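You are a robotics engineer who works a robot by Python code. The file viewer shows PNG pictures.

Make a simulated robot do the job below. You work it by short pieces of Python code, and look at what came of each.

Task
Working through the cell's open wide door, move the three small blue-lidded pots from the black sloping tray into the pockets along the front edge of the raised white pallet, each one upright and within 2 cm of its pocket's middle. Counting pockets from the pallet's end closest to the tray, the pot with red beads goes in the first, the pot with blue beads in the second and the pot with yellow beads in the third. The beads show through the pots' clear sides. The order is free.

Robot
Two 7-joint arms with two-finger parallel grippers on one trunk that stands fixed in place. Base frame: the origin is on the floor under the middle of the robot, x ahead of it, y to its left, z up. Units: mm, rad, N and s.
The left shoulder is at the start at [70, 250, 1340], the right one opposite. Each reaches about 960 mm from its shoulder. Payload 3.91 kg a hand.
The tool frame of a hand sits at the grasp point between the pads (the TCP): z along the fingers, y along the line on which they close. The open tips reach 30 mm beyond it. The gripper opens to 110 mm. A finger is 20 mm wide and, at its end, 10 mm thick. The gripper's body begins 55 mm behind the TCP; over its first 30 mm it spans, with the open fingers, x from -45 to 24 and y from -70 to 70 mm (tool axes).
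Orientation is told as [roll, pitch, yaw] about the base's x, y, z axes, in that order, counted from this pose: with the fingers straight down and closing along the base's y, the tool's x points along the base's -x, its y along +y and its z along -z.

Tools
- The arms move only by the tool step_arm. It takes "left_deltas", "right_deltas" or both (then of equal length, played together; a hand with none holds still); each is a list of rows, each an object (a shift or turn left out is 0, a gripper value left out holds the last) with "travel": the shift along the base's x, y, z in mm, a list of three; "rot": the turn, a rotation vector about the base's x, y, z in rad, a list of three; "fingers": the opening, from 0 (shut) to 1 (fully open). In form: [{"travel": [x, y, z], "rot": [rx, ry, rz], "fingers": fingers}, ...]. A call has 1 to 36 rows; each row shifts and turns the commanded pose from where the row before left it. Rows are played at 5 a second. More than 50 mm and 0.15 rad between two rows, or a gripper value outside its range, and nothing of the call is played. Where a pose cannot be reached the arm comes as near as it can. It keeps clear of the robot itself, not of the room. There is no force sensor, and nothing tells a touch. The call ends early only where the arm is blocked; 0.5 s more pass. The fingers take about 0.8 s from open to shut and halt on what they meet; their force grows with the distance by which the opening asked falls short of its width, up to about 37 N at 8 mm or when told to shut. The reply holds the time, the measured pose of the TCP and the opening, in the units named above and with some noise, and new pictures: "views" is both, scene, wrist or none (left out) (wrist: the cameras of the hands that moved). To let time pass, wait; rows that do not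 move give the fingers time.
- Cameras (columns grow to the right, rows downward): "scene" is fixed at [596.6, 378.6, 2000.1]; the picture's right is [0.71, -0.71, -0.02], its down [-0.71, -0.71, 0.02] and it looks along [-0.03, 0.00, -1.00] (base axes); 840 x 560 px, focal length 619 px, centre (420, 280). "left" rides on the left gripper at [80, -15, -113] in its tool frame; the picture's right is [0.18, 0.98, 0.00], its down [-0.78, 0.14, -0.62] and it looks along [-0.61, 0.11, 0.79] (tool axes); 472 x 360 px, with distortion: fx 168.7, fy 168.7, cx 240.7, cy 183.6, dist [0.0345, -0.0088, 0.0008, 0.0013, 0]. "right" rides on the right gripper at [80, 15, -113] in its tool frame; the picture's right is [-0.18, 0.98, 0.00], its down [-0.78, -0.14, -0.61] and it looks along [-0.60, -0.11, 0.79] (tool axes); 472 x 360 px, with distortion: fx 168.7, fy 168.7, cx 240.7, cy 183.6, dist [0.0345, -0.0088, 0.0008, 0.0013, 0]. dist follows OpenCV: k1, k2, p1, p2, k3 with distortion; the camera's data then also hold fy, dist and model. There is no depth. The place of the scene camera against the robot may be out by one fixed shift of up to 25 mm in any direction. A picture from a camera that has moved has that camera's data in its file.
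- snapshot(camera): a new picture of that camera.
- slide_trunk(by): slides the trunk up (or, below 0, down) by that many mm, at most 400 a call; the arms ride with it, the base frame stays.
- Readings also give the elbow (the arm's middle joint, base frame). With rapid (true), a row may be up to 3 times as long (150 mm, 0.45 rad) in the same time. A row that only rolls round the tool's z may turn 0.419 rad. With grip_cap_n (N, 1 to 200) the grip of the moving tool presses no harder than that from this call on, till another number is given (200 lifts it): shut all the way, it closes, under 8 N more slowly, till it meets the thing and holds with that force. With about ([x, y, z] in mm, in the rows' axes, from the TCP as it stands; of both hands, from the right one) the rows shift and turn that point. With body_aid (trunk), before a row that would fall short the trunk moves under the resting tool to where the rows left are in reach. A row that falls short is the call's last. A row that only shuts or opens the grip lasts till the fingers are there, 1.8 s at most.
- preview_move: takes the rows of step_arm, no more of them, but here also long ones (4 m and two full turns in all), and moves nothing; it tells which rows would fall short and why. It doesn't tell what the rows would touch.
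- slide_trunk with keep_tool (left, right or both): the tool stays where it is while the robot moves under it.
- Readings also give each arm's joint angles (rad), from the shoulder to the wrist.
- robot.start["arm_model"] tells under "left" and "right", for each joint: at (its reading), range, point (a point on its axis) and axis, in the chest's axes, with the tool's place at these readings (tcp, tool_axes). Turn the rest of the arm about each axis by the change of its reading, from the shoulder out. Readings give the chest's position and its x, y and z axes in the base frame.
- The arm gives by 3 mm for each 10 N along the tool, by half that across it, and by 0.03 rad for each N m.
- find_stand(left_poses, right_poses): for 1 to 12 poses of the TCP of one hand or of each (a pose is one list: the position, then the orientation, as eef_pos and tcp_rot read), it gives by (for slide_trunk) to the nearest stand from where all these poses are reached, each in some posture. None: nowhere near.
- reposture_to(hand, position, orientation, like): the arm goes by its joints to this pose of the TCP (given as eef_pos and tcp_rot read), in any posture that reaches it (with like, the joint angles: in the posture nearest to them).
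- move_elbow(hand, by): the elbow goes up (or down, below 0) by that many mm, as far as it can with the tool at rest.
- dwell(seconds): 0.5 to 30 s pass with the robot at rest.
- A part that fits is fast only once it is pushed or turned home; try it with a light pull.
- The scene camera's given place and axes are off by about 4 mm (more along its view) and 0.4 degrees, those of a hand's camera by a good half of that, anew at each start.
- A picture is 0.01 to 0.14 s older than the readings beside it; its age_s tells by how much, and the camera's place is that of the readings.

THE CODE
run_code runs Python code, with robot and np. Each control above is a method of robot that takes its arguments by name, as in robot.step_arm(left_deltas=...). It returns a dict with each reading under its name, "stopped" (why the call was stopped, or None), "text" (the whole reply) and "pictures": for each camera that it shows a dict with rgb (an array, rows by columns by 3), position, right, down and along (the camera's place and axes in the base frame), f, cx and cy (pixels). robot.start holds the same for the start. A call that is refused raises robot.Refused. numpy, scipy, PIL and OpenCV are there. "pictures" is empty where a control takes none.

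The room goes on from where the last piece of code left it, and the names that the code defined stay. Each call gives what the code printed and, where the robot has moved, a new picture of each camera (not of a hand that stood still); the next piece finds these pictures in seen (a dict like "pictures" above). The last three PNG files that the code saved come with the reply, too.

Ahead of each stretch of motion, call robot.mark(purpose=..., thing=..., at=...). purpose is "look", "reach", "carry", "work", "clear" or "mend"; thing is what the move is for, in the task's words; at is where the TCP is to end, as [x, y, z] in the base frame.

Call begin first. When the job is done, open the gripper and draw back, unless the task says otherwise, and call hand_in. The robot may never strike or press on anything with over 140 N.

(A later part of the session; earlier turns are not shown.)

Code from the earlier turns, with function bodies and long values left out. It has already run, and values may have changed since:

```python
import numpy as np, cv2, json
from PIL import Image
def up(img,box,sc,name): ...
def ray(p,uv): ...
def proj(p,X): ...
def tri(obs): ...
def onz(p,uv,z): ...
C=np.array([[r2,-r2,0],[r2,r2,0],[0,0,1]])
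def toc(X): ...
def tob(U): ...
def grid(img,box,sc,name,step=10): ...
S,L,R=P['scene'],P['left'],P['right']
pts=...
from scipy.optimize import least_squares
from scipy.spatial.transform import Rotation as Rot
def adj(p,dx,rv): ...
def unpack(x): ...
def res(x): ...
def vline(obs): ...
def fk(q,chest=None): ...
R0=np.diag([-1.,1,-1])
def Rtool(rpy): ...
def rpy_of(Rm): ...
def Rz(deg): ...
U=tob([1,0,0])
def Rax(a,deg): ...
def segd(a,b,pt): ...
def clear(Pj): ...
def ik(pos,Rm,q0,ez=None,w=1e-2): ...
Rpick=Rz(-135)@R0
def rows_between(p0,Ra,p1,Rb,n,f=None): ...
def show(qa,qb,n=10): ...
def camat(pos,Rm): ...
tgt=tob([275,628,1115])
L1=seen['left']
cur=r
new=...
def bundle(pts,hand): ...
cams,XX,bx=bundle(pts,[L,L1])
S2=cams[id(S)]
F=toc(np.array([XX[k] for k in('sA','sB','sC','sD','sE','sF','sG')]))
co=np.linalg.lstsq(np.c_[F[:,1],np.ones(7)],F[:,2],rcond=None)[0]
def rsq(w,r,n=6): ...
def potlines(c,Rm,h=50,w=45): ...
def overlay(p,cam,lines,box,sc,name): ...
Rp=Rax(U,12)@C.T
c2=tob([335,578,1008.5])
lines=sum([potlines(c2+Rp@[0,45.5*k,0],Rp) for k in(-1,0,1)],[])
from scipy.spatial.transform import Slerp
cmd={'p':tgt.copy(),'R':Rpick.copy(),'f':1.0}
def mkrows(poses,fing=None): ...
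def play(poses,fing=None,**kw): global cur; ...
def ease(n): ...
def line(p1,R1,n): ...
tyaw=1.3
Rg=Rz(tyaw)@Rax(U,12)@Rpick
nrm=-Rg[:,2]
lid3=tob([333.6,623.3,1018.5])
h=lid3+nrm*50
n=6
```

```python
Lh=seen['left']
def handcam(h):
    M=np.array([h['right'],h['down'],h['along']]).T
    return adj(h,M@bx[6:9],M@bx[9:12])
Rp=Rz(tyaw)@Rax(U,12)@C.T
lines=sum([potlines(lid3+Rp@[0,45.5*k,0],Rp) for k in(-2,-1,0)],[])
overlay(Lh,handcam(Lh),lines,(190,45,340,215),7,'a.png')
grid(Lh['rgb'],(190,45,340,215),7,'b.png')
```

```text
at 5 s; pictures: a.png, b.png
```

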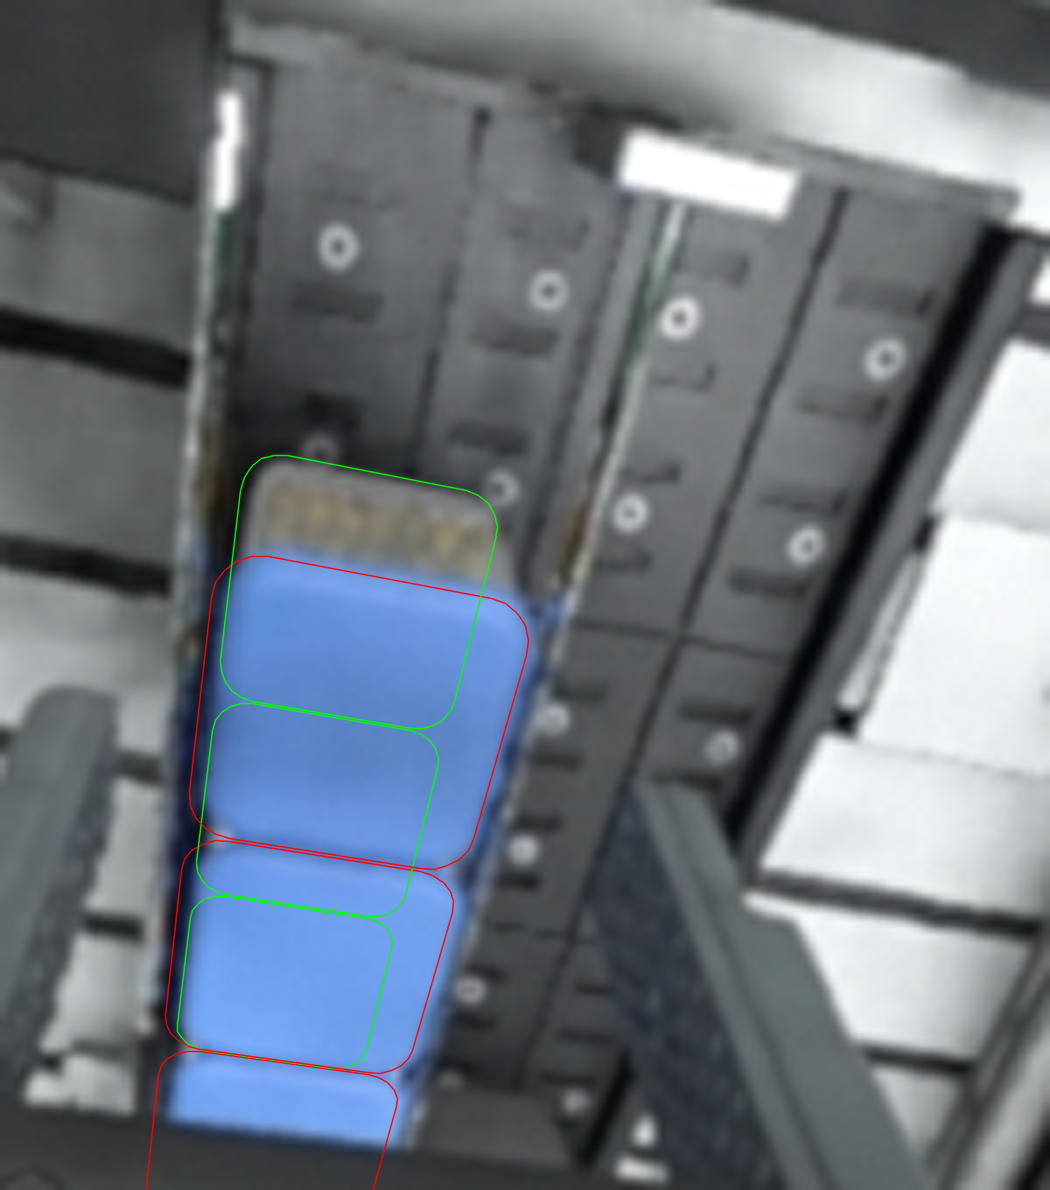

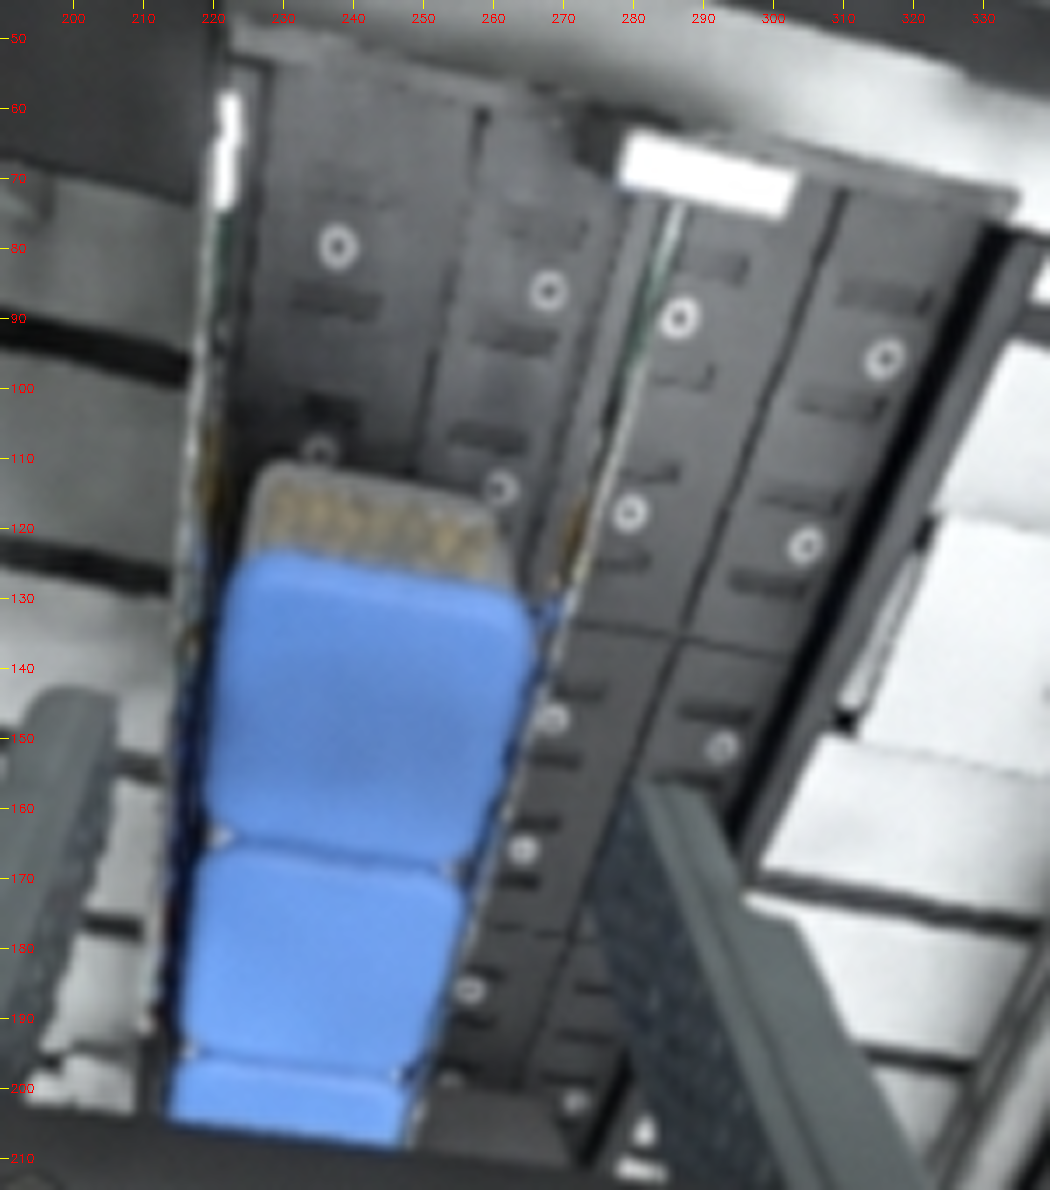

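```python
for k,uv in {'sA':(237.8,79.7),'sB':(268,86),'sC':(316,95.7),'sD':(261,114.3),'sE':(304.6,122.4),'sF':(292.7,151.3),'block':(290.8,69.2),'mrail':(286.6,73.5),'lrail0':(222.4,57.5),'j32':(237.7,166.3),'j21':(231.7,196.3),'estop':(409,265)}.items(): pts[k].append((Lh,uv))
cams,XX,bx=bundle(pts,[L,L1,Lh]);S2=cams[id(S)]
F=toc(np.array([XX[k] for k in('sA','sB','sC','sD','sE','sF','sG')]))
co=np.linalg.lstsq(np.c_[F[:,1],np.ones(7)],F[:,2],rcond=None)[0];print('floor',np.degrees(np.arctan(co[0])),np.polyval(co,632))
for k,Xi in XX.items():
    c=toc(Xi);print(k,c,'above floor %.1f'%((c[2]-np.polyval(co,c[1]))*.978),[np.round(proj(cams[id(p)],Xi)[0]-uv,1).tolist() for p,uv in pts[k]])
# divider's top edge as the crossing of two planes
def plane(p,a,b):
    o_,d1=ray(p,a);_,d2=ray(p,b);n=np.cross(d1,d2);n/=np.linalg.norm(n);return toc(n),n@o_
pl=[plane(cams[id(L1)],(329.7,87),(307,131)),plane(cams[id(Lh)],(286.6,73.5),(253,188)),plane(S2,(563,272.5),(561.7,358))]
for v in(690,620,560):
    A=np.array([n[[0,2]] for n,d in pl]);b=np.array([d-n[1]*v for n,d in pl]);x=np.linalg.lstsq(A,b,rcond=None)[0];print(v,x,(x[1]-np.polyval(co,v))*.978,A@x-b)
```

```text
scene [6.6 4.1 9. ] [ 4.3 -0.6  2.3] left [-0.3  0.2  2.3] [-1.2 -0.2 -1.4] 13.5262496686037
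floor 11.929514693032127 967.7621119201001
arrow [187.4 522.7 900.1] above floor -43.5 [[-0.6, -0.4], [-0.2, 0.0], [-0.7, 0.2], [-0.0, 0.2]]
dot [370.6 471.1 926.2] above floor -7.4 [[-0.1, -0.0], [0.0, -0.0], [-0.1, 0.1]]
bolt1 [-10.9 611.4 921. ] above floor -41.4 [[-0.6, 0.1], [-0.1, -0.0], [-0.0, 0.4], [0.1, -0.0]]
bolt2 [ -9.5 462.4 921.4] above floor -10.3 [[0.1, -0.2], [-0.0, 0.2], [0.2, -0.4], [0.3, 0.1]]
bolt3 [-159.1  611.9  918.2] above floor -44.3 [[-0.1, -0.1], [-0.1, -0.1]]
palFL [-361.8  873.  1099.3] above floor 78.8 [[0.0, -0.0], [0.0, -0.0]]
palBL [-360.7 1044.3 1100.8] above floor 44.9 [[0.0, -0.0], [0.1, -0.0]]
lid1 [338.8 533.2 995.8] above floor 47.8 [[0.3, 0.1], [0.1, -0.3], [0.6, -0.1]]
lid2 [ 336.9  578.3 1007.4] above floor 49.9 [[0.3, 0.0], [0.2, 0.1], [-0.2, 0.1]]
lid3 [ 334.4  623.7 1019.2] above floor 52.0 [[0.0, 0.2], [0.2, 0.2]]
estop [700.9 449.7 972.3] above floor 42.1 [[0.1, -0.5], [-0.4, -0.1], [-0.2, -0.4], [-0.0, 0.3]]
sA [319.2 685.3 978.8] above floor -0.2 [[-0.1, 0.2], [0.1, -0.0], [0.0, -0.0]]
sB [352.5 686.1 979.3] above floor 0.1 [[0.1, -0.1], [-0.0, 0.0], [-0.0, -0.0]]
sC [407.5 687.6 979.7] above floor 0.2 [[0.2, -0.1], [0.1, 0.1], [-0.2, -0.0]]
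sD [353.5 657.1 971.6] above floor -1.4 [[0.1, 0.1], [-0.1, 0.1], [0.0, -0.1]]
sE [408.  658.6 974.3] above floor 0.9 [[-0.0, 0.2], [0.0, -0.0], [0.0, -0.1]]
sF [409.1 619.9 965.9] above floor 0.7 [[0.0, 0.1], [0.1, 0.1], [-0.1, -0.1]]
sG [409.6 590.8 958.8] above floor -0.3 [[-0.0, 0.0], [0.1, -0.0]]
block [ 361.7  697.7 1020. ] above floor 37.5 [[0.0, -0.2], [0.1, 0.0], [-0.1, 0.0]]
mrail [ 359.7  694.5 1017.3] above floor 35.6 [[-0.2, 0.1], [0.6, -0.2], [-0.2, 0.2]]
lrail0 [ 302.3  696.4 1004.3] above floor 22.4 [[-0.1, 0.3], [0.2, -0.1], [-0.1, 0.0]]
lrail1 [306.  539.8 973.4] above floor 24.5 [[0.2, -0.0], [-0.2, -0.0]]
j32 [ 335.3  601.4 1013.5] above floor 51.0 [[0.1, -0.1], [-0.5, 0.2], [0.2, -0.1]]
j21 [ 336.3  556.3 1003.9] above floor 51.0 [[-0.2, 0.1], [0.1, 0.1], [0.1, -0.1]]
j10 [338.2 511.6 994.6] above floor 51.1 [[0.0, -0.0], [-0.0, -0.0]]
690 [ 360.7 1013.5] 32.71481650888832 [ 0.  -0.1  0.1]
620 [362.7 999.6] 33.61096526319329 [ 0.  -0.3  0.2]
560 [364.5 987.7] 34.37909276688565 [ 0.  -0.5  0.4]
at 5 s; pictures: none, as the robot has not moved
```

```python
tyaw=1.5
Rg=Rz(tyaw)@Rax(U,12)@Rpick;nrm=-Rg[:,2]
lid3=tob([334.5,623.6,1018.2]);GD=16.5
g=lid3+nrm*GD
ps=line(g,Rg,4)+[(g,Rg)]
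play(ps,fing=[None]*4+[0],grip_cap_n=22)
```

```text
stopped None t 7.8 tcp [ 334.1  621.1 1034.3] want [ 334.6  620.2 1034.3] roterr [ 0.   0.3 -0. ] grip 43.0 elbow [ -36.5  604.3 1236.8] [1.264, 0.578, -1.407, 1.501, 1.11, -1.578, -1.424] [5.8, 0.4, 1338.3]
at 8 s; pictures: scene, left
```

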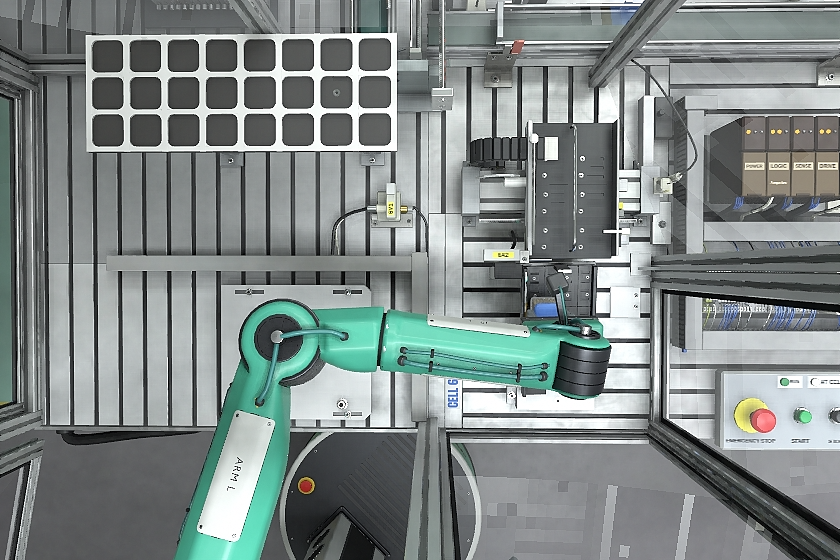

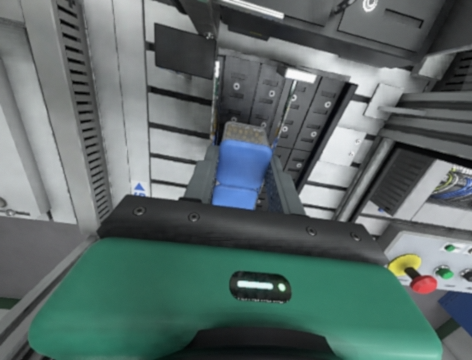

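```python
Lg=seen['left'];Sg=seen['scene']
grid(Lg['rgb'],(180,90,310,215),8,'a.png')
from scipy import ndimage as ndi
gs=(S['rgb'].astype(float).mean(2)+Sg['rgb'].astype(float).mean(2))/2
m=gs[36:150,88:396]<150;lab,n=ndi.label(ndi.binary_fill_holes(m))
PK=[]
for i in range(1,n+1):
    yy,xx=np.nonzero(lab==i)
    if len(yy)>600: PK.append((xx.mean()+88,yy.mean()+36,len(yy)))
PK=np.array(PK);front=PK[PK[:,1]>115];front=front[np.argsort(-front[:,0])]
ZP=1100
pk=np.array([toc(onz(S2,p[:2],ZP)) for p in front]);print(front,pk,np.degrees(np.polyfit(pk[:,0],pk[:,1],1)[0]))
def curve(way,R1,n,rspan=(0.15,0.95)):
    W=np.array([cmd['p']]+list(way))
    # Bezier through the control points, eased in arc length
    from scipy.special import comb
    t=np.linspace(0,1,400)[:,None];k=len(W)-1
    B=sum(comb(k,i)*t**i*(1-t)**(k-i)*W[i] for i in range(k+1))
    sarc=np.r_[0,np.cumsum(np.linalg.norm(np.diff(B,axis=0),axis=1))];sarc/=sarc[-1]
    sl=Slerp([0,1],Rot.from_matrix([cmd['R'],R1]));out=[]
    for e in ease(n):
        a=np.clip((e-rspan[0])/(rspan[1]-rspan[0]),0,1)
        out.append((np.array([np.interp(e,sarc,B[:,j]) for j in range(3)]),sl(a).as_matrix()))
    return out
Rpl=Rz(-45)@R0
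def carry_path(k,zh=1192,n=24):
    p=cmd['p'];e=tob([pk[k,0],pk[k,1],zh])
    return curve([p+nrm*120,p+nrm*190,tob([200,690,1225]),e+tob([20,-40,30]),e],Rpl,n,(0.1,0.97))
ps=carry_path(2)
q=np.array(cur['left_joint angles'])
for p_,R_ in ps:
    q,c=ik(p_,R_,q,w=1.);Pj,_=fk(q);print(toc(p_),'bottom',toc(p_+R_[:,2]*67),np.round(q,2).tolist(),round(clear(Pj)))
print(robot.preview_move(left_deltas=mkrows(ps))['text'])
```

```text
[[ 374.5  129.  1016. ]
 [ 335.6  129.1 1010. ]
 [ 297.5  129.4  992. ]
 [ 259.4  129.5  989. ]
 [ 221.3  129.5  987. ]
 [ 183.4  129.6  985. ]
 [ 145.4  129.9 1003. ]
 [ 107.4  129.7  988. ]] [[  66.9  904.5 1100. ]
 [   9.8  904.6 1100. ]
 [ -46.5  904.3 1100. ]
 [-102.9  904.4 1100. ]
 [-159.4  904.4 1100. ]
 [-215.9  904.6 1100. ]
 [-272.6  904.3 1100. ]
 [-329.4  904.7 1100. ]] -0.0017145981967666367
[ 334.6  619.6 1036.9] bottom [334.2 633.6 971.3] [1.26, 0.57, -1.41, 1.49, 1.11, -1.57, -1.43] 150
[ 334.6  618.  1044.5] bottom [334.3 631.9 978.9] [1.27, 0.57, -1.4, 1.5, 1.11, -1.59, -1.42] 149
[ 334.6  615.4 1057. ] bottom [334.3 629.3 991.5] [1.29, 0.58, -1.4, 1.51, 1.13, -1.61, -1.42] 148
[ 334.3  612.1 1074.3] bottom [ 334.   626.  1008.7] [1.31, 0.58, -1.39, 1.53, 1.14, -1.64, -1.41] 147
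[ 332.9  608.7 1096.1] bottom [ 332.5  622.6 1030.5] [1.33, 0.58, -1.37, 1.55, 1.17, -1.67, -1.4] 146
[ 328.6  606.8 1121.8] bottom [ 327.7  620.1 1056.2] [1.36, 0.59, -1.34, 1.57, 1.2, -1.72, -1.32] 146
[ 317.7  609.9 1149.3] bottom [ 316.3  622.5 1083.5] [1.39, 0.61, -1.31, 1.59, 1.24, -1.77, -1.24] 150
[ 297.7  620.9 1173. ] bottom [ 295.8  632.7 1107. ] [1.41, 0.66, -1.28, 1.61, 1.27, -1.81, -1.17] 158
[ 271.5  638.5 1189.4] bottom [ 269.2  649.3 1123.3] [1.42, 0.72, -1.25, 1.63, 1.3, -1.84, -1.12] 172
[ 242.3  659.6 1200.2] bottom [ 239.6  669.4 1133.9] [1.42, 0.79, -1.23, 1.64, 1.33, -1.85, -1.06] 189
[ 211.6  682.7 1207.2] bottom [ 208.7  691.3 1140.8] [1.42, 0.85, -1.21, 1.63, 1.35, -1.86, -1.02] 208
[ 180.4  706.7 1211.5] bottom [ 177.3  714.3 1145. ] [1.41, 0.92, -1.19, 1.62, 1.36, -1.86, -0.98] 231
[ 149.2  731.2 1214. ] bottom [ 146.2  737.6 1147.4] [1.41, 0.98, -1.17, 1.59, 1.38, -1.86, -0.95] 255
[ 118.8  755.6 1215.1] bottom [ 115.9  760.8 1148.4] [1.4, 1.04, -1.16, 1.56, 1.39, -1.85, -0.92] 281
[  89.5  779.3 1215.1] bottom [  86.9  783.5 1148.2] [1.39, 1.08, -1.15, 1.51, 1.39, -1.84, -0.9] 288
[  62.   802.  1214.1] bottom [  59.8  805.2 1147.2] [1.39, 1.12, -1.14, 1.45, 1.4, -1.83, -0.88] 292
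[  36.8  823.3 1212.4] bottom [  35.   825.6 1145.5] [1.39, 1.14, -1.14, 1.39, 1.4, -1.82, -0.87] 294
[  14.2  842.8 1210.1] bottom [  12.9  844.4 1143.1] [1.38, 1.16, -1.13, 1.33, 1.4, -1.81, -0.86] 296
[  -5.2  860.2 1207.2] bottom [  -6.1  861.2 1140.2] [1.38, 1.17, -1.13, 1.26, 1.4, -1.8, -0.86] 296
[ -21.1  875.2 1203.9] bottom [ -21.6  875.6 1136.9] [1.38, 1.17, -1.13, 1.2, 1.39, -1.79, -0.86] 296
[ -33.2  887.4 1200.2] bottom [ -33.3  887.5 1133.2] [1.38, 1.17, -1.13, 1.15, 1.39, -1.78, -0.86] 296
[ -41.3  896.6 1196.5] bottom [ -41.3  896.6 1129.5] [1.38, 1.16, -1.13, 1.1, 1.38, -1.77, -0.88] 296
[ -45.4  902.4 1193.3] bottom [ -45.4  902.4 1126.3] [1.38, 1.16, -1.13, 1.08, 1.37, -1.77, -0.9] 295
[ -46.5  904.3 1192. ] bottom [ -46.5  904.3 1125. ] [1.38, 1.15, -1.13, 1.07, 1.37, -1.76, -0.91] 295
every row is in reach
at 8 s; pictures: scene, a.png
```

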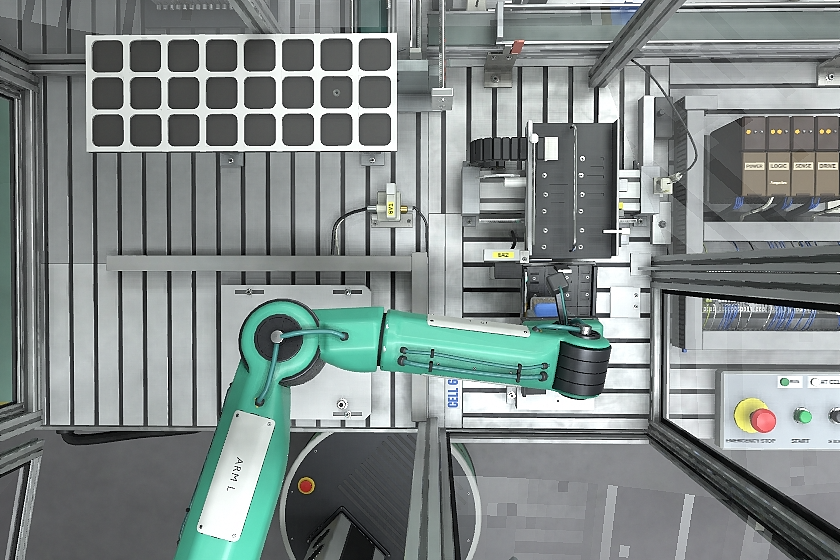

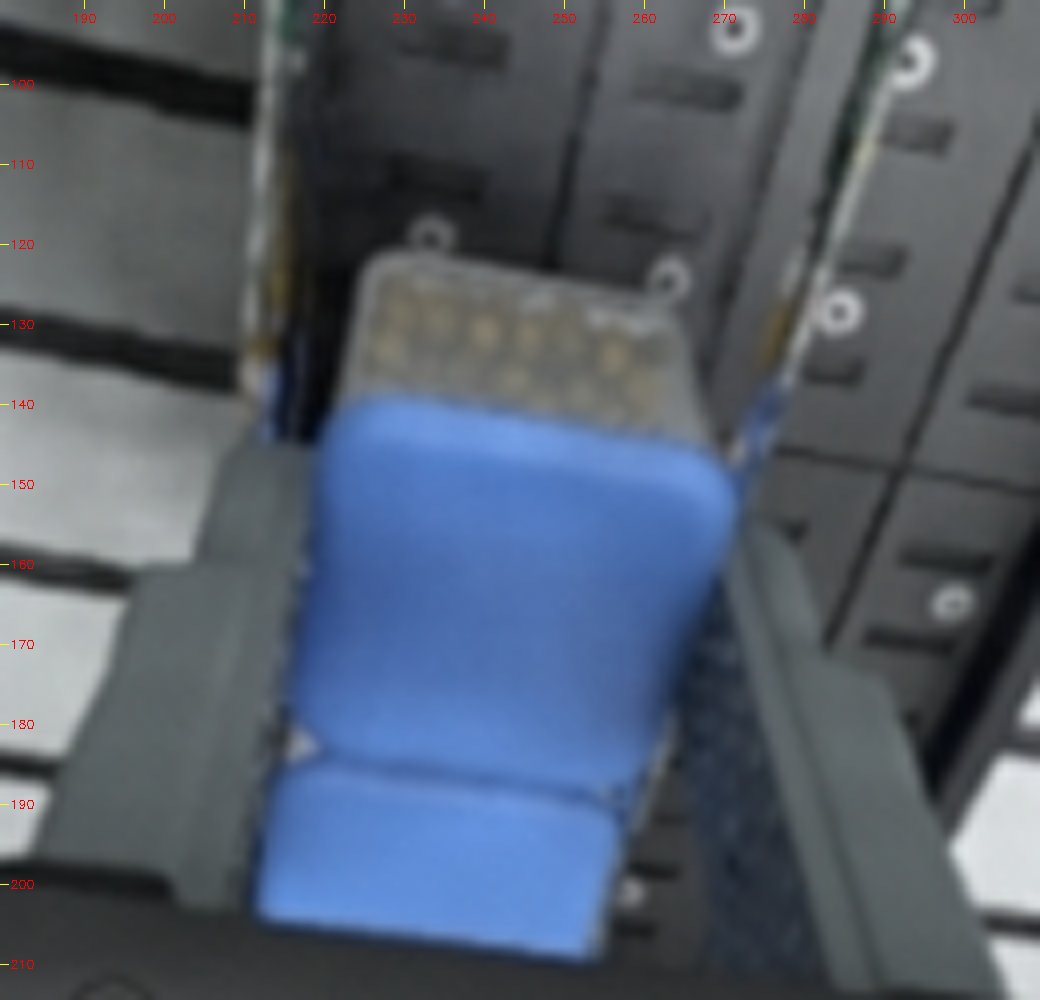

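```python
ups=Rg[:,0]
def carry_path(k,zh=1192,n=22):
    p=cmd['p'];e=tob([pk[k,0],pk[k,1],zh])
    return curve([p+nrm*120+ups*10,p+nrm*190+ups*15,tob([200,690,1225]),e+tob([20,-40,30]),e],Rpl,n,(0.1,0.97))
print(toc(ups))
robot.mark(purpose='carry',thing='pot with yellow beads',at=tob([pk[2,0],pk[2,1],1167]).tolist())
play(carry_path(2))
```

```text
[-0.   1.   0.2]
stopped None t 13.4 tcp [ -47.2  905.5 1191. ] want [ -46.5  904.3 1192. ] roterr [0.2 0.2 0. ] grip 43.0 elbow [-265.3  601.6 1324.8] [1.438, 1.178, -1.223, 1.098, 1.417, -1.744, -0.888] [5.0, 2.3, 1340.7]
at 13 s; pictures: scene, left
```

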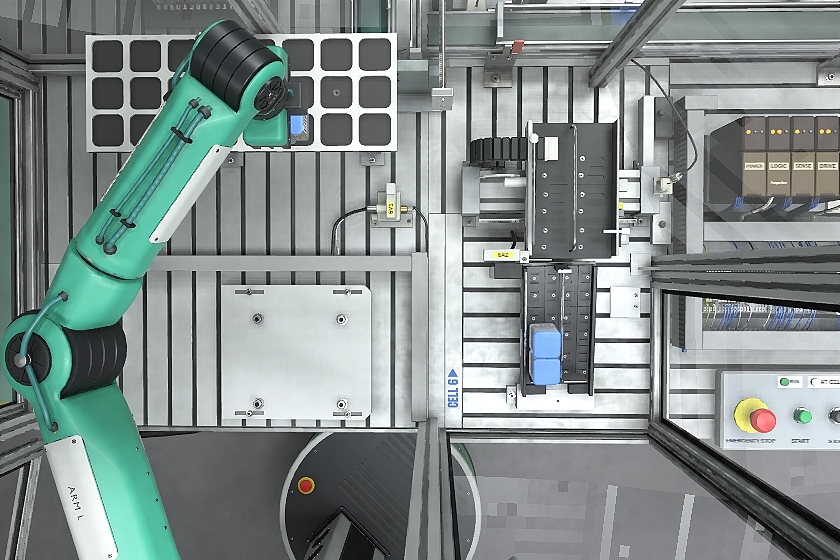

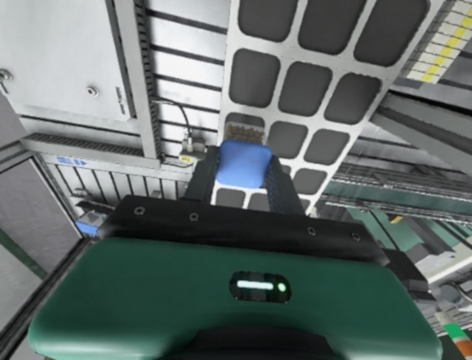

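```python
Lp=seen['left'];Sp=seen['scene']
def pocketlines(z,ks=range(8),rows=(0,1,2)):
    out=[]
    for p in PK:
        c=onz(S2,p[:2],z);out.append(c+rsq(47,9)@C)
    return out
tp=np.array(cur['left_eef_pos']);Rt=Rtool(cur['left_tcp_rot'])
Rpot=Rt@np.diag([1,-1,-1.])
ln=potlines(tp+Rt[:,2]*GD,Rpot)
overlay(Lp,handcam(Lp),ln+pocketlines(1100),(195,0,435,225),5,'a.png')
grid(Lp['rgb'],(195,0,435,225),5,'b.png')
grid(Sp['rgb'],(515,305,585,395),12,'c.png')
```

```text
at 13 s; pictures: a.png, b.png, c.png
```

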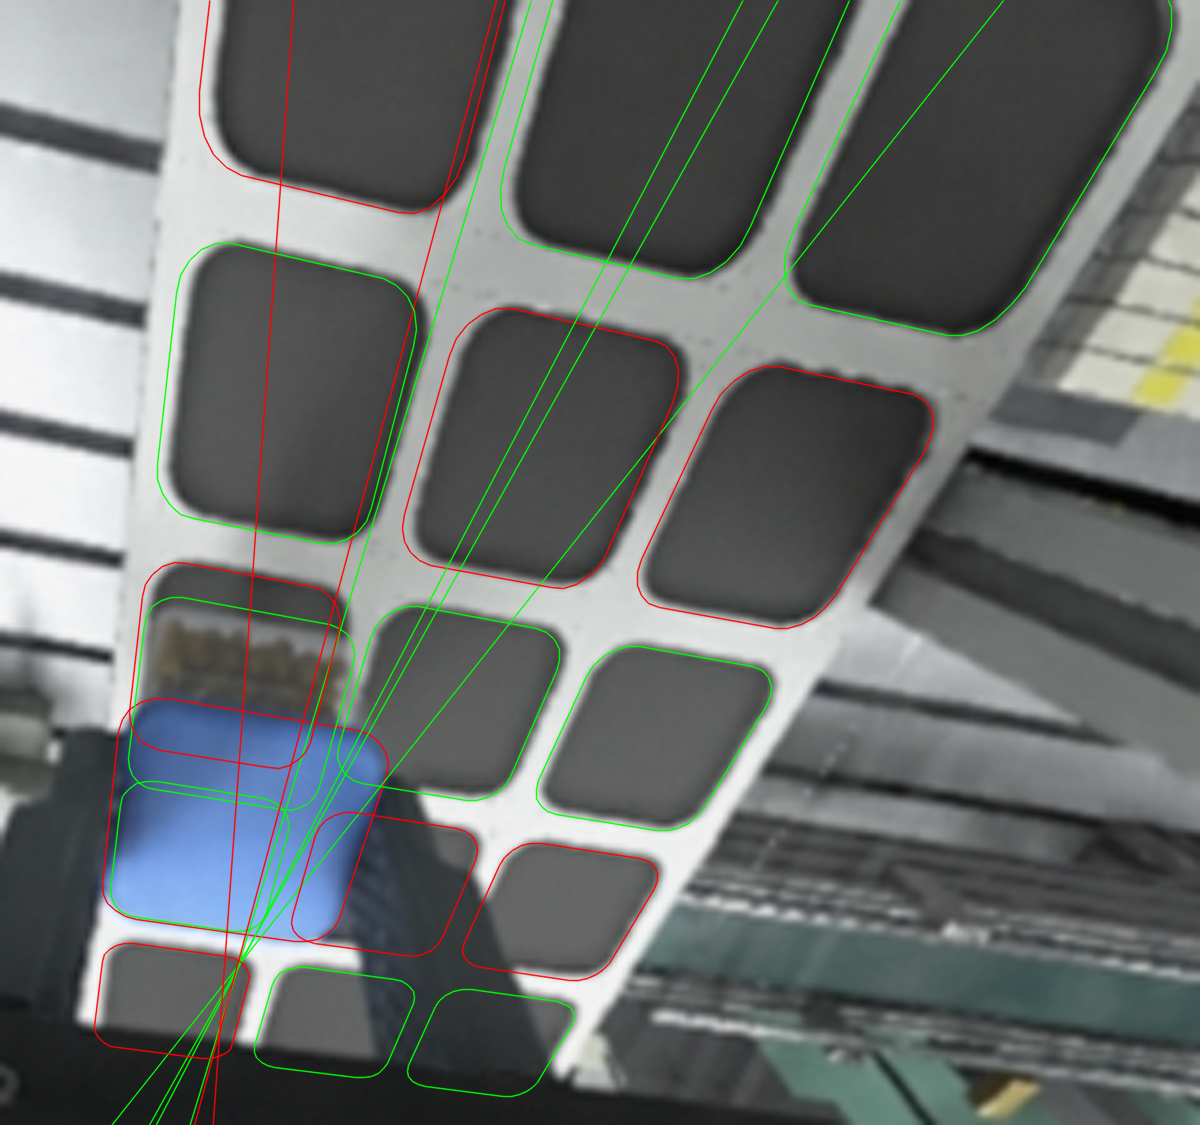

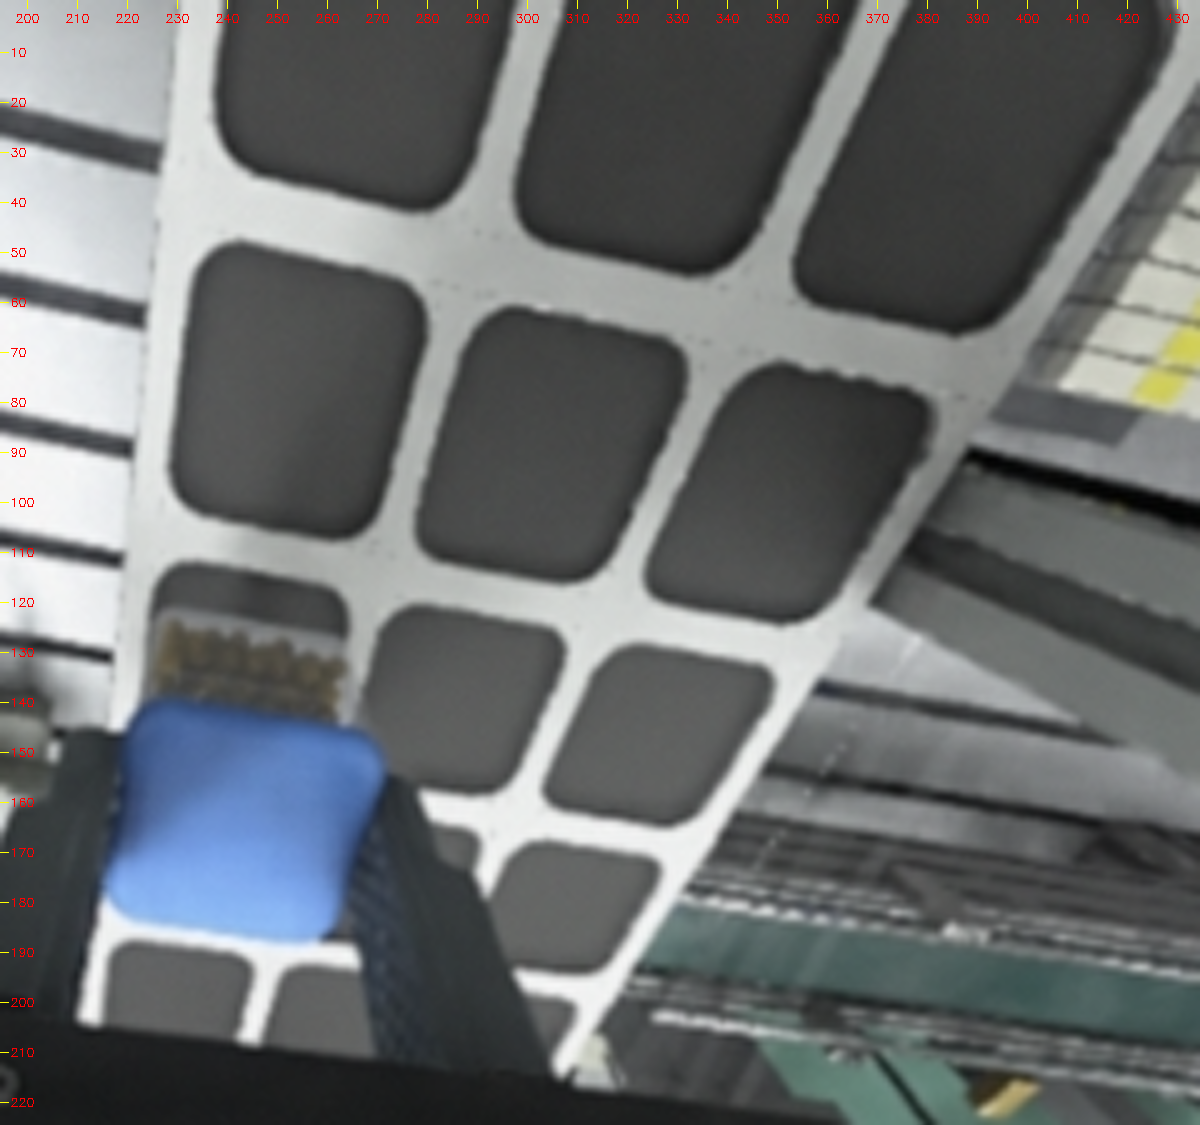

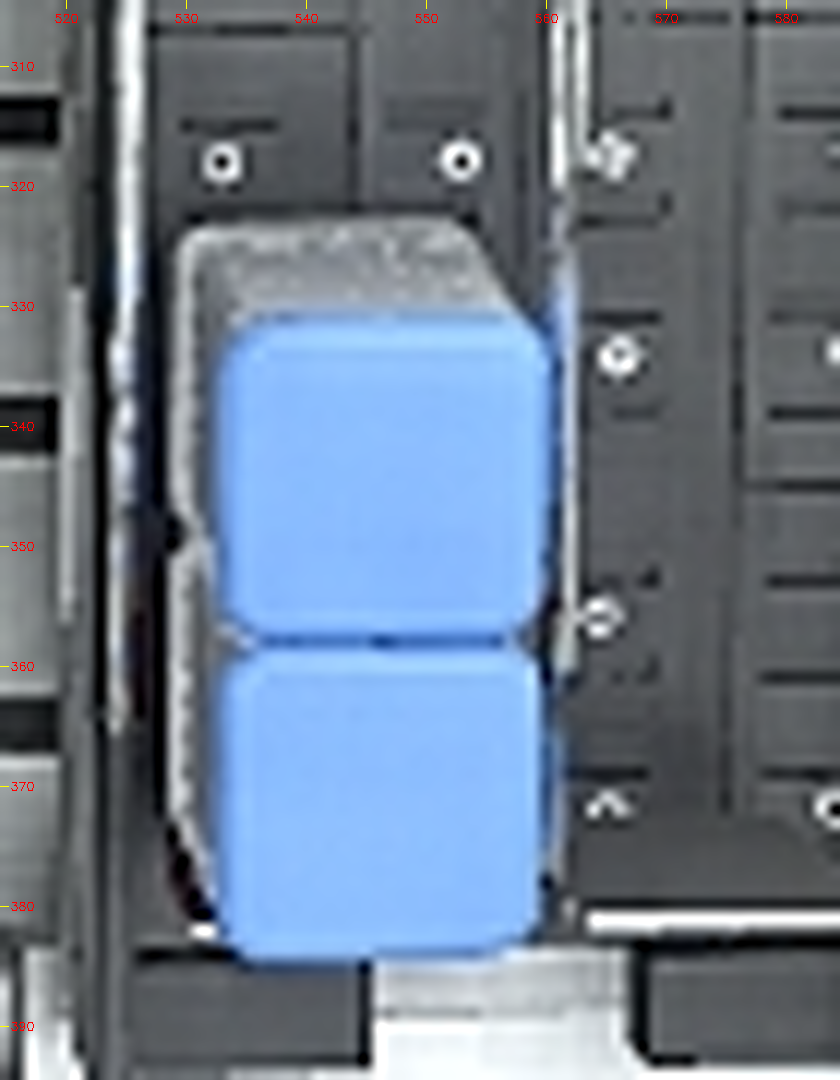

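```python
hc=handcam(Lp)
g_=Lp['rgb'].astype(np.float32).mean(2);G=cv2.resize(g_,None,fx=4,fy=4,interpolation=cv2.INTER_CUBIC)
seeds=[(254,78),(305,88),(352,98),(288,139),(326,146)]
cont=[]
for sd in seeds:
    thr=G[sd[1]*4,sd[0]*4]+45
    lab,_=ndi.label(G<thr);mk=(lab==lab[sd[1]*4,sd[0]*4]).astype(np.uint8)
    c=max(cv2.findContours(mk,cv2.RETR_EXTERNAL,cv2.CHAIN_APPROX_NONE)[0],key=len)[:,0].astype(float);cont.append((c[::6]+.5)/4-.5)
for z in(1097,1100,1103):
    out=[]
    sc=np.array([toc(onz(S2,p[:2],z)) for p in PK])
    for c in cont:
        W=np.array([toc(onz(hc,uv,z)) for uv in c])[:,:2].astype(np.float32);M=cv2.moments(W);ce=np.array([M['m10'],M['m01']])/M['m00']
        j=np.argmin(np.linalg.norm(sc[:,:2]-ce,axis=1));out.append((ce.round(1).tolist(),(ce-sc[j,:2]).round(1).tolist(),np.ptp(W,axis=0).round().tolist()))
    print(z);[print('  ',o_) for o_ in out]
```

```text
1097
   ([-103.2, 907.3], [0.5, 2.2], [48.0, 48.0])
   ([-103.4, 961.9], [0.2, 2.3], [48.0, 48.0])
   ([-103.7, 1016.9], [0.1, 1.9], [48.0, 49.0])
   ([861.7, 1129.3], [795.3, 114.6], [2099.0, 3181.0])
   ([-46.3, 1016.6], [0.8, 1.7], [47.0, 47.0])
1100
   ([-103.5, 907.0], [-0.6, 2.6], [47.0, 47.0])
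   ([-103.7, 960.9], [-1.0, 2.1], [47.0, 47.0])
   ([-104.0, 1015.0], [-1.1, 1.1], [47.0, 48.0])
   ([847.2, 1125.8], [780.5, 112.1], [2068.0, 3134.0])
   ([-47.5, 1014.7], [-1.0, 0.9], [47.0, 46.0])
1103
   ([-103.8, 906.8], [-1.8, 3.1], [47.0, 47.0])
   ([-104.0, 959.8], [-2.1, 1.9], [47.0, 47.0])
   ([-104.3, 1013.2], [-2.3, 0.3], [47.0, 47.0])
   ([832.8, 1122.3], [765.7, 109.6], [2038.0, 3087.0])
   ([-48.6, 1012.9], [-2.9, 0.1], [46.0, 46.0])
at 13 s; pictures: none, as the robot has not moved
```

```python
PKT={0:(66.4,905.6),1:(9.7,905.6),2:(-46.8,905.6)};ZS=1167.0
e=tob([*PKT[2],ZS])
play(line(e,Rpl,4))
Ld=robot.snapshot(camera='left')['pictures']['left']
grid(Ld['rgb'],(180,60,330,215),7,'a.png')
robot.mark(purpose='clear',thing='pot with yellow beads',at=(e+[0,0,40]).tolist())
play([(e,Rpl)],fing=[.6])
```

```text
stopped None t 14.4 tcp [ -46.8  903.8 1166.5] want [ -46.8  905.6 1167. ] roterr [0.2 0.2 0. ] grip 43.0 elbow [-266.4  602.  1313.4] [1.391, 1.18, -1.223, 1.1, 1.422, -1.698, -0.888] [5.0, 2.4, 1340.7]
stopped None t 15.0 tcp [ -46.7  904.2 1166.1] want [ -46.8  905.6 1167. ] roterr [0.2 0.2 0. ] grip 66.0 elbow [-265.3  600.8 1315.5] [1.391, 1.178, -1.223, 1.096, 1.422, -1.698, -0.89] [5.0, 2.3, 1340.7]
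at 15 s; pictures: scene, left, a.png
```

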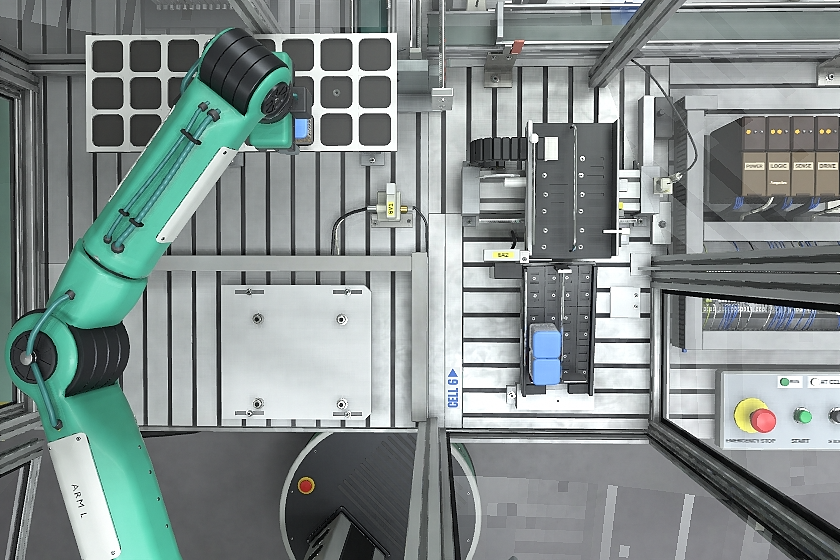

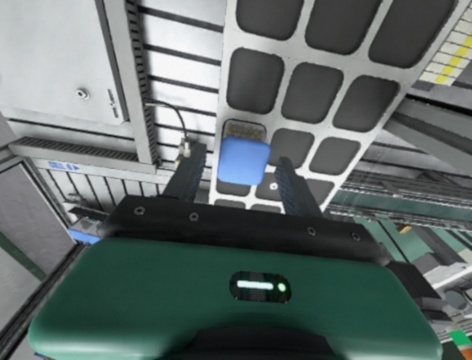

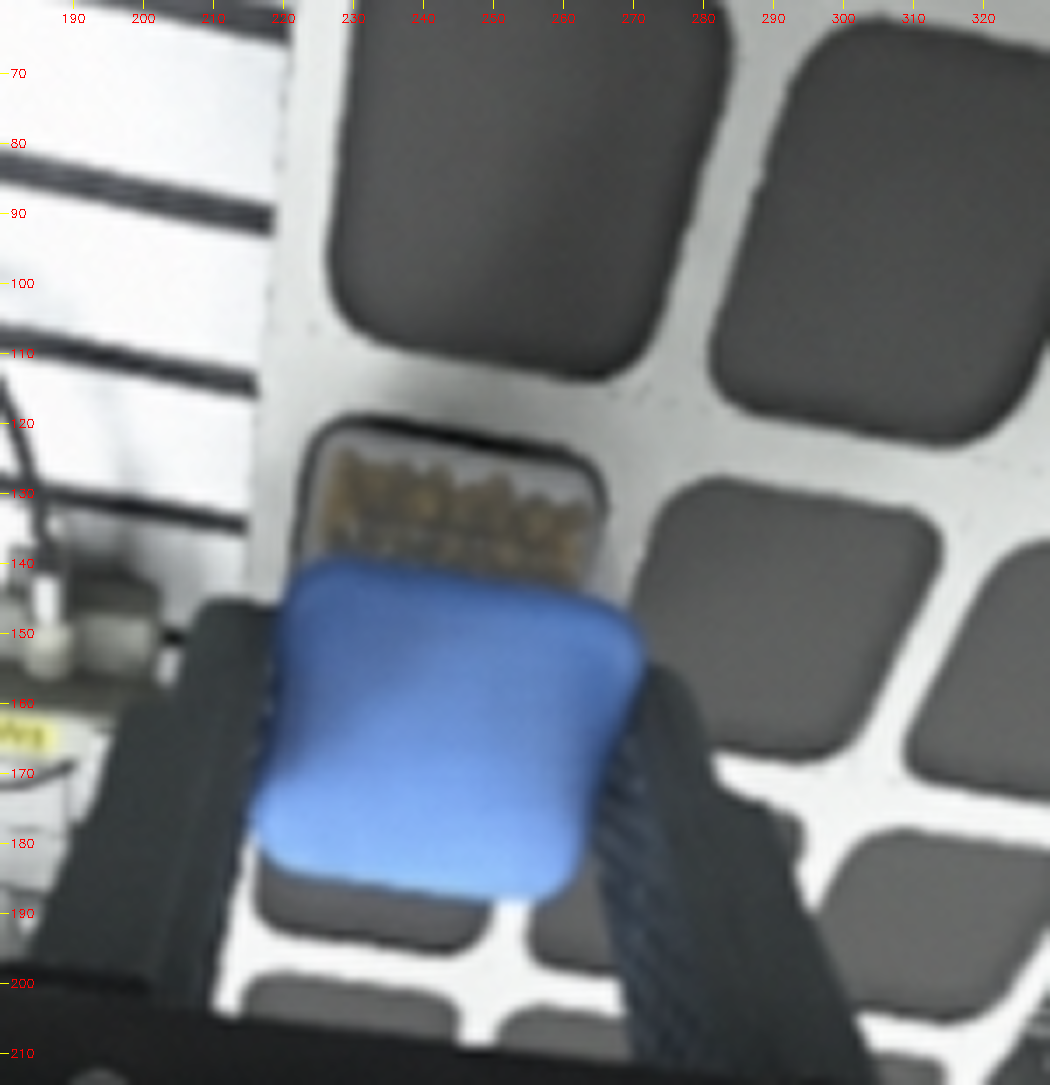

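```python
Lr=seen['left']
grid(Lr['rgb'],(180,60,330,215),7,'a.png')
def lidfit(p,R0_,c0,w=44.5):
    # fit the lid's outline (top face and the lower rim) to the blue blob
    im=cv2.resize(p['rgb'],None,fx=4,fy=4,interpolation=cv2.INTER_CUBIC).astype(int)
    mk=((im[...,2]-im[...,0])>45).astype(np.uint8)
    cam=handcam(p);sd=(proj(cam,c0)[0]*4+2).astype(int)
    lab,_=ndi.label(mk);mk=(lab==lab[sd[1],sd[0]])
    yy,xx=np.nonzero(mk);return mk.sum()/16,(xx.mean()+.5)/4-.5,(yy.mean()+.5)/4-.5
c0=tob([-46.8,904,1151])
print(lidfit(Ld,None,c0),lidfit(Lr,None,c0),lidfit(Lp,None,c0+[0,0,25]))
lid2=tob([335.8,578.8,1008.7])
def back_path(lid,n=22):
    p=cmd['p'];e=lid+nrm*50
    return curve([p+[0,0,70],p+tob([30,-50,70]),tob([200,690,1190]),e+nrm*110,e],Rg,n,(0.12,0.92))
ps=back_path(lid2)
q=np.array(cur['left_joint angles'])
for p_,R_ in ps:
    q,c=ik(p_,R_,q,w=1.);Pj,_=fk(q);print(toc(p_),'tip',toc(p_+R_[:,2]*30),np.round(q,2).tolist(),round(clear(Pj)))
print(robot.preview_move(left_deltas=mkrows(ps))['text'])
```

```text
(np.float64(2180.5625), np.float64(242.54175743070883), np.float64(164.1387865802975)) (np.float64(2142.125), np.float64(242.28742632899574), np.float64(160.96511933243858)) (np.float64(2157.125), np.float64(242.6594280581793), np.float64(163.98039201483456))
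[ -46.8  905.6 1170. ] tip [ -46.8  905.6 1140. ] [1.4, 1.16, -1.22, 1.07, 1.42, -1.7, -0.9] 296
[ -46.3  904.9 1179.1] tip [ -46.3  904.9 1149.1] [1.41, 1.16, -1.22, 1.07, 1.42, -1.72, -0.9] 296
[ -43.3  901.1 1193.1] tip [ -43.3  901.1 1163.1] [1.43, 1.16, -1.22, 1.08, 1.41, -1.74, -0.89] 296
[ -33.3  890.  1206.7] tip [ -33.3  890.  1176.7] [1.45, 1.17, -1.21, 1.13, 1.42, -1.77, -0.85] 296
[ -16.1  872.6 1214.1] tip [ -16.1  872.7 1184.1] [1.45, 1.17, -1.2, 1.2, 1.43, -1.79, -0.78] 296
[   5.6  851.8 1216.5] tip [   5.3  852.2 1186.5] [1.45, 1.17, -1.21, 1.28, 1.44, -1.8, -0.79] 296
[  30.7  828.6 1215.8] tip [  30.1  829.3 1185.8] [1.45, 1.15, -1.21, 1.37, 1.44, -1.8, -0.81] 295
[  58.3  803.4 1212.8] tip [  57.5  804.6 1182.8] [1.44, 1.13, -1.22, 1.45, 1.44, -1.8, -0.83] 293
[  87.9  776.9 1208. ] tip [  86.8  778.6 1178.1] [1.44, 1.1, -1.23, 1.52, 1.43, -1.8, -0.86] 290
[ 118.8  749.4 1201.7] tip [ 117.5  751.7 1171.9] [1.43, 1.06, -1.24, 1.58, 1.42, -1.8, -0.89] 278
[ 150.2  721.6 1194.2] tip [ 148.8  724.5 1164.4] [1.43, 1.0, -1.26, 1.63, 1.4, -1.79, -0.93] 248
[ 181.4  694.  1185.5] tip [ 180.1  697.5 1155.7] [1.43, 0.94, -1.28, 1.67, 1.38, -1.79, -0.97] 221
[ 211.8  667.2 1175.5] tip [ 210.6  671.3 1145.8] [1.42, 0.88, -1.3, 1.69, 1.35, -1.78, -1.02] 197
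[ 240.7  641.8 1164.3] tip [ 239.6  646.5 1134.6] [1.42, 0.81, -1.33, 1.7, 1.33, -1.77, -1.07] 175
[ 267.3  618.6 1151.6] tip [ 266.4  623.8 1122. ] [1.41, 0.74, -1.35, 1.7, 1.3, -1.75, -1.12] 156
[ 290.8  598.4 1137.1] tip [ 290.1  604.  1107.6] [1.4, 0.68, -1.38, 1.7, 1.27, -1.73, -1.18] 141
[ 310.2  582.3 1120.6] tip [ 309.8  588.2 1091.2] [1.39, 0.63, -1.41, 1.68, 1.24, -1.7, -1.24] 130
[ 324.4  571.5 1102.3] tip [ 324.2  577.7 1073. ] [1.37, 0.59, -1.43, 1.66, 1.21, -1.67, -1.29] 123
[ 332.4  566.9 1084.2] tip [ 332.2  573.1 1054.8] [1.35, 0.57, -1.45, 1.64, 1.19, -1.65, -1.28] 121
[ 335.4  566.6 1069.6] tip [ 335.3  572.9 1040.2] [1.33, 0.56, -1.46, 1.63, 1.17, -1.63, -1.28] 121
[ 336.   567.8 1060.6] tip [ 335.9  574.1 1031.3] [1.32, 0.56, -1.46, 1.62, 1.16, -1.62, -1.29] 121
[ 336.1  568.4 1057.6] tip [ 335.9  574.6 1028.3] [1.32, 0.56, -1.46, 1.61, 1.16, -1.61, -1.29] 121
every row is in reach
at 15 s; pictures: scene, a.png
```

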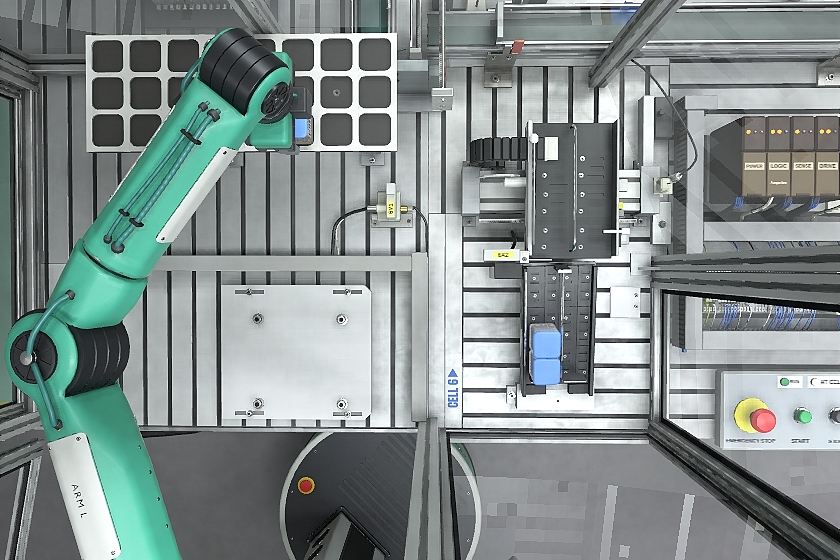

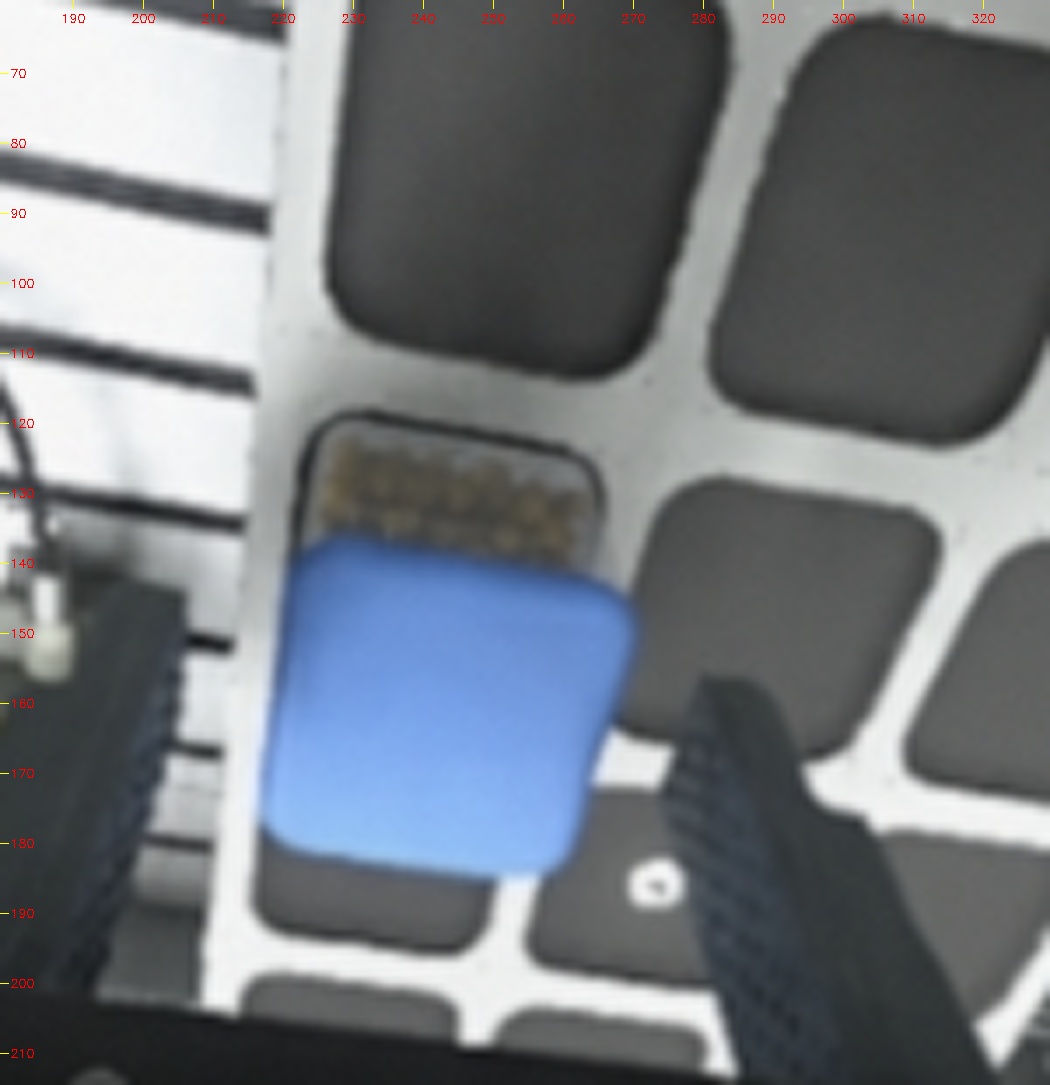

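```python
for nm,p in(('held',Ld),('free',Lr)):
    im=p['rgb'].astype(float)
    print(nm,im[108:128,242:246].mean((1,2)).round().tolist())
    b=(im[...,2]-im[...,0])[:,240:244].mean(1);print('  ',b[134:146].round().tolist(),b[180:192].round().tolist())
robot.mark(purpose='reach',thing='pot with blue beads',at=(lid2+nrm*GD).tolist())
play(ps)
Lh2=seen['left'] if False else robot.snapshot(camera='left')['pictures']['left']
overlay(Lh2,handcam(Lh2),potlines(lid2,Rp)+potlines(lid2-Rp@[0,45.5,0],Rp),(190,85,310,215),8,'a.png')
grid(Lh2['rgb'],(190,85,310,215),8,'b.png')
```

```text
held [59.0, 58.0, 69.0, 109.0, 144.0, 148.0, 143.0, 138.0, 133.0, 126.0, 120.0, 114.0, 88.0, 43.0, 20.0, 62.0, 106.0, 115.0, 112.0, 104.0]
   [-10.0, -6.0, -4.0, -4.0, -4.0, 1.0, 16.0, 40.0, 62.0, 76.0, 83.0, 86.0] [110.0, 109.0, 107.0, 105.0, 102.0, 96.0, 84.0, 61.0, 35.0, 16.0, 7.0, 4.0]
free [51.0, 50.0, 64.0, 103.0, 131.0, 133.0, 128.0, 124.0, 119.0, 115.0, 112.0, 109.0, 79.0, 54.0, 82.0, 101.0, 94.0, 93.0, 88.0, 79.0]
   [-4.0, -4.0, -1.0, 12.0, 37.0, 65.0, 84.0, 95.0, 101.0, 105.0, 106.0, 107.0] [101.0, 98.0, 91.0, 76.0, 52.0, 27.0, 12.0, 6.0, 4.0, 3.0, 2.0, 2.0]
stopped None t 19.7 tcp [ 336.6  567.1 1058.5] want [ 336.1  568.4 1057.6] roterr [-0.3  0.   0.1] grip 66.0 elbow [ -25.7  606.  1261.3] [1.323, 0.567, -1.468, 1.635, 1.159, -1.609, -1.271] [5.3, 0.8, 1342.1]
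at 20 s; pictures: scene, left, a.png, b.png
```

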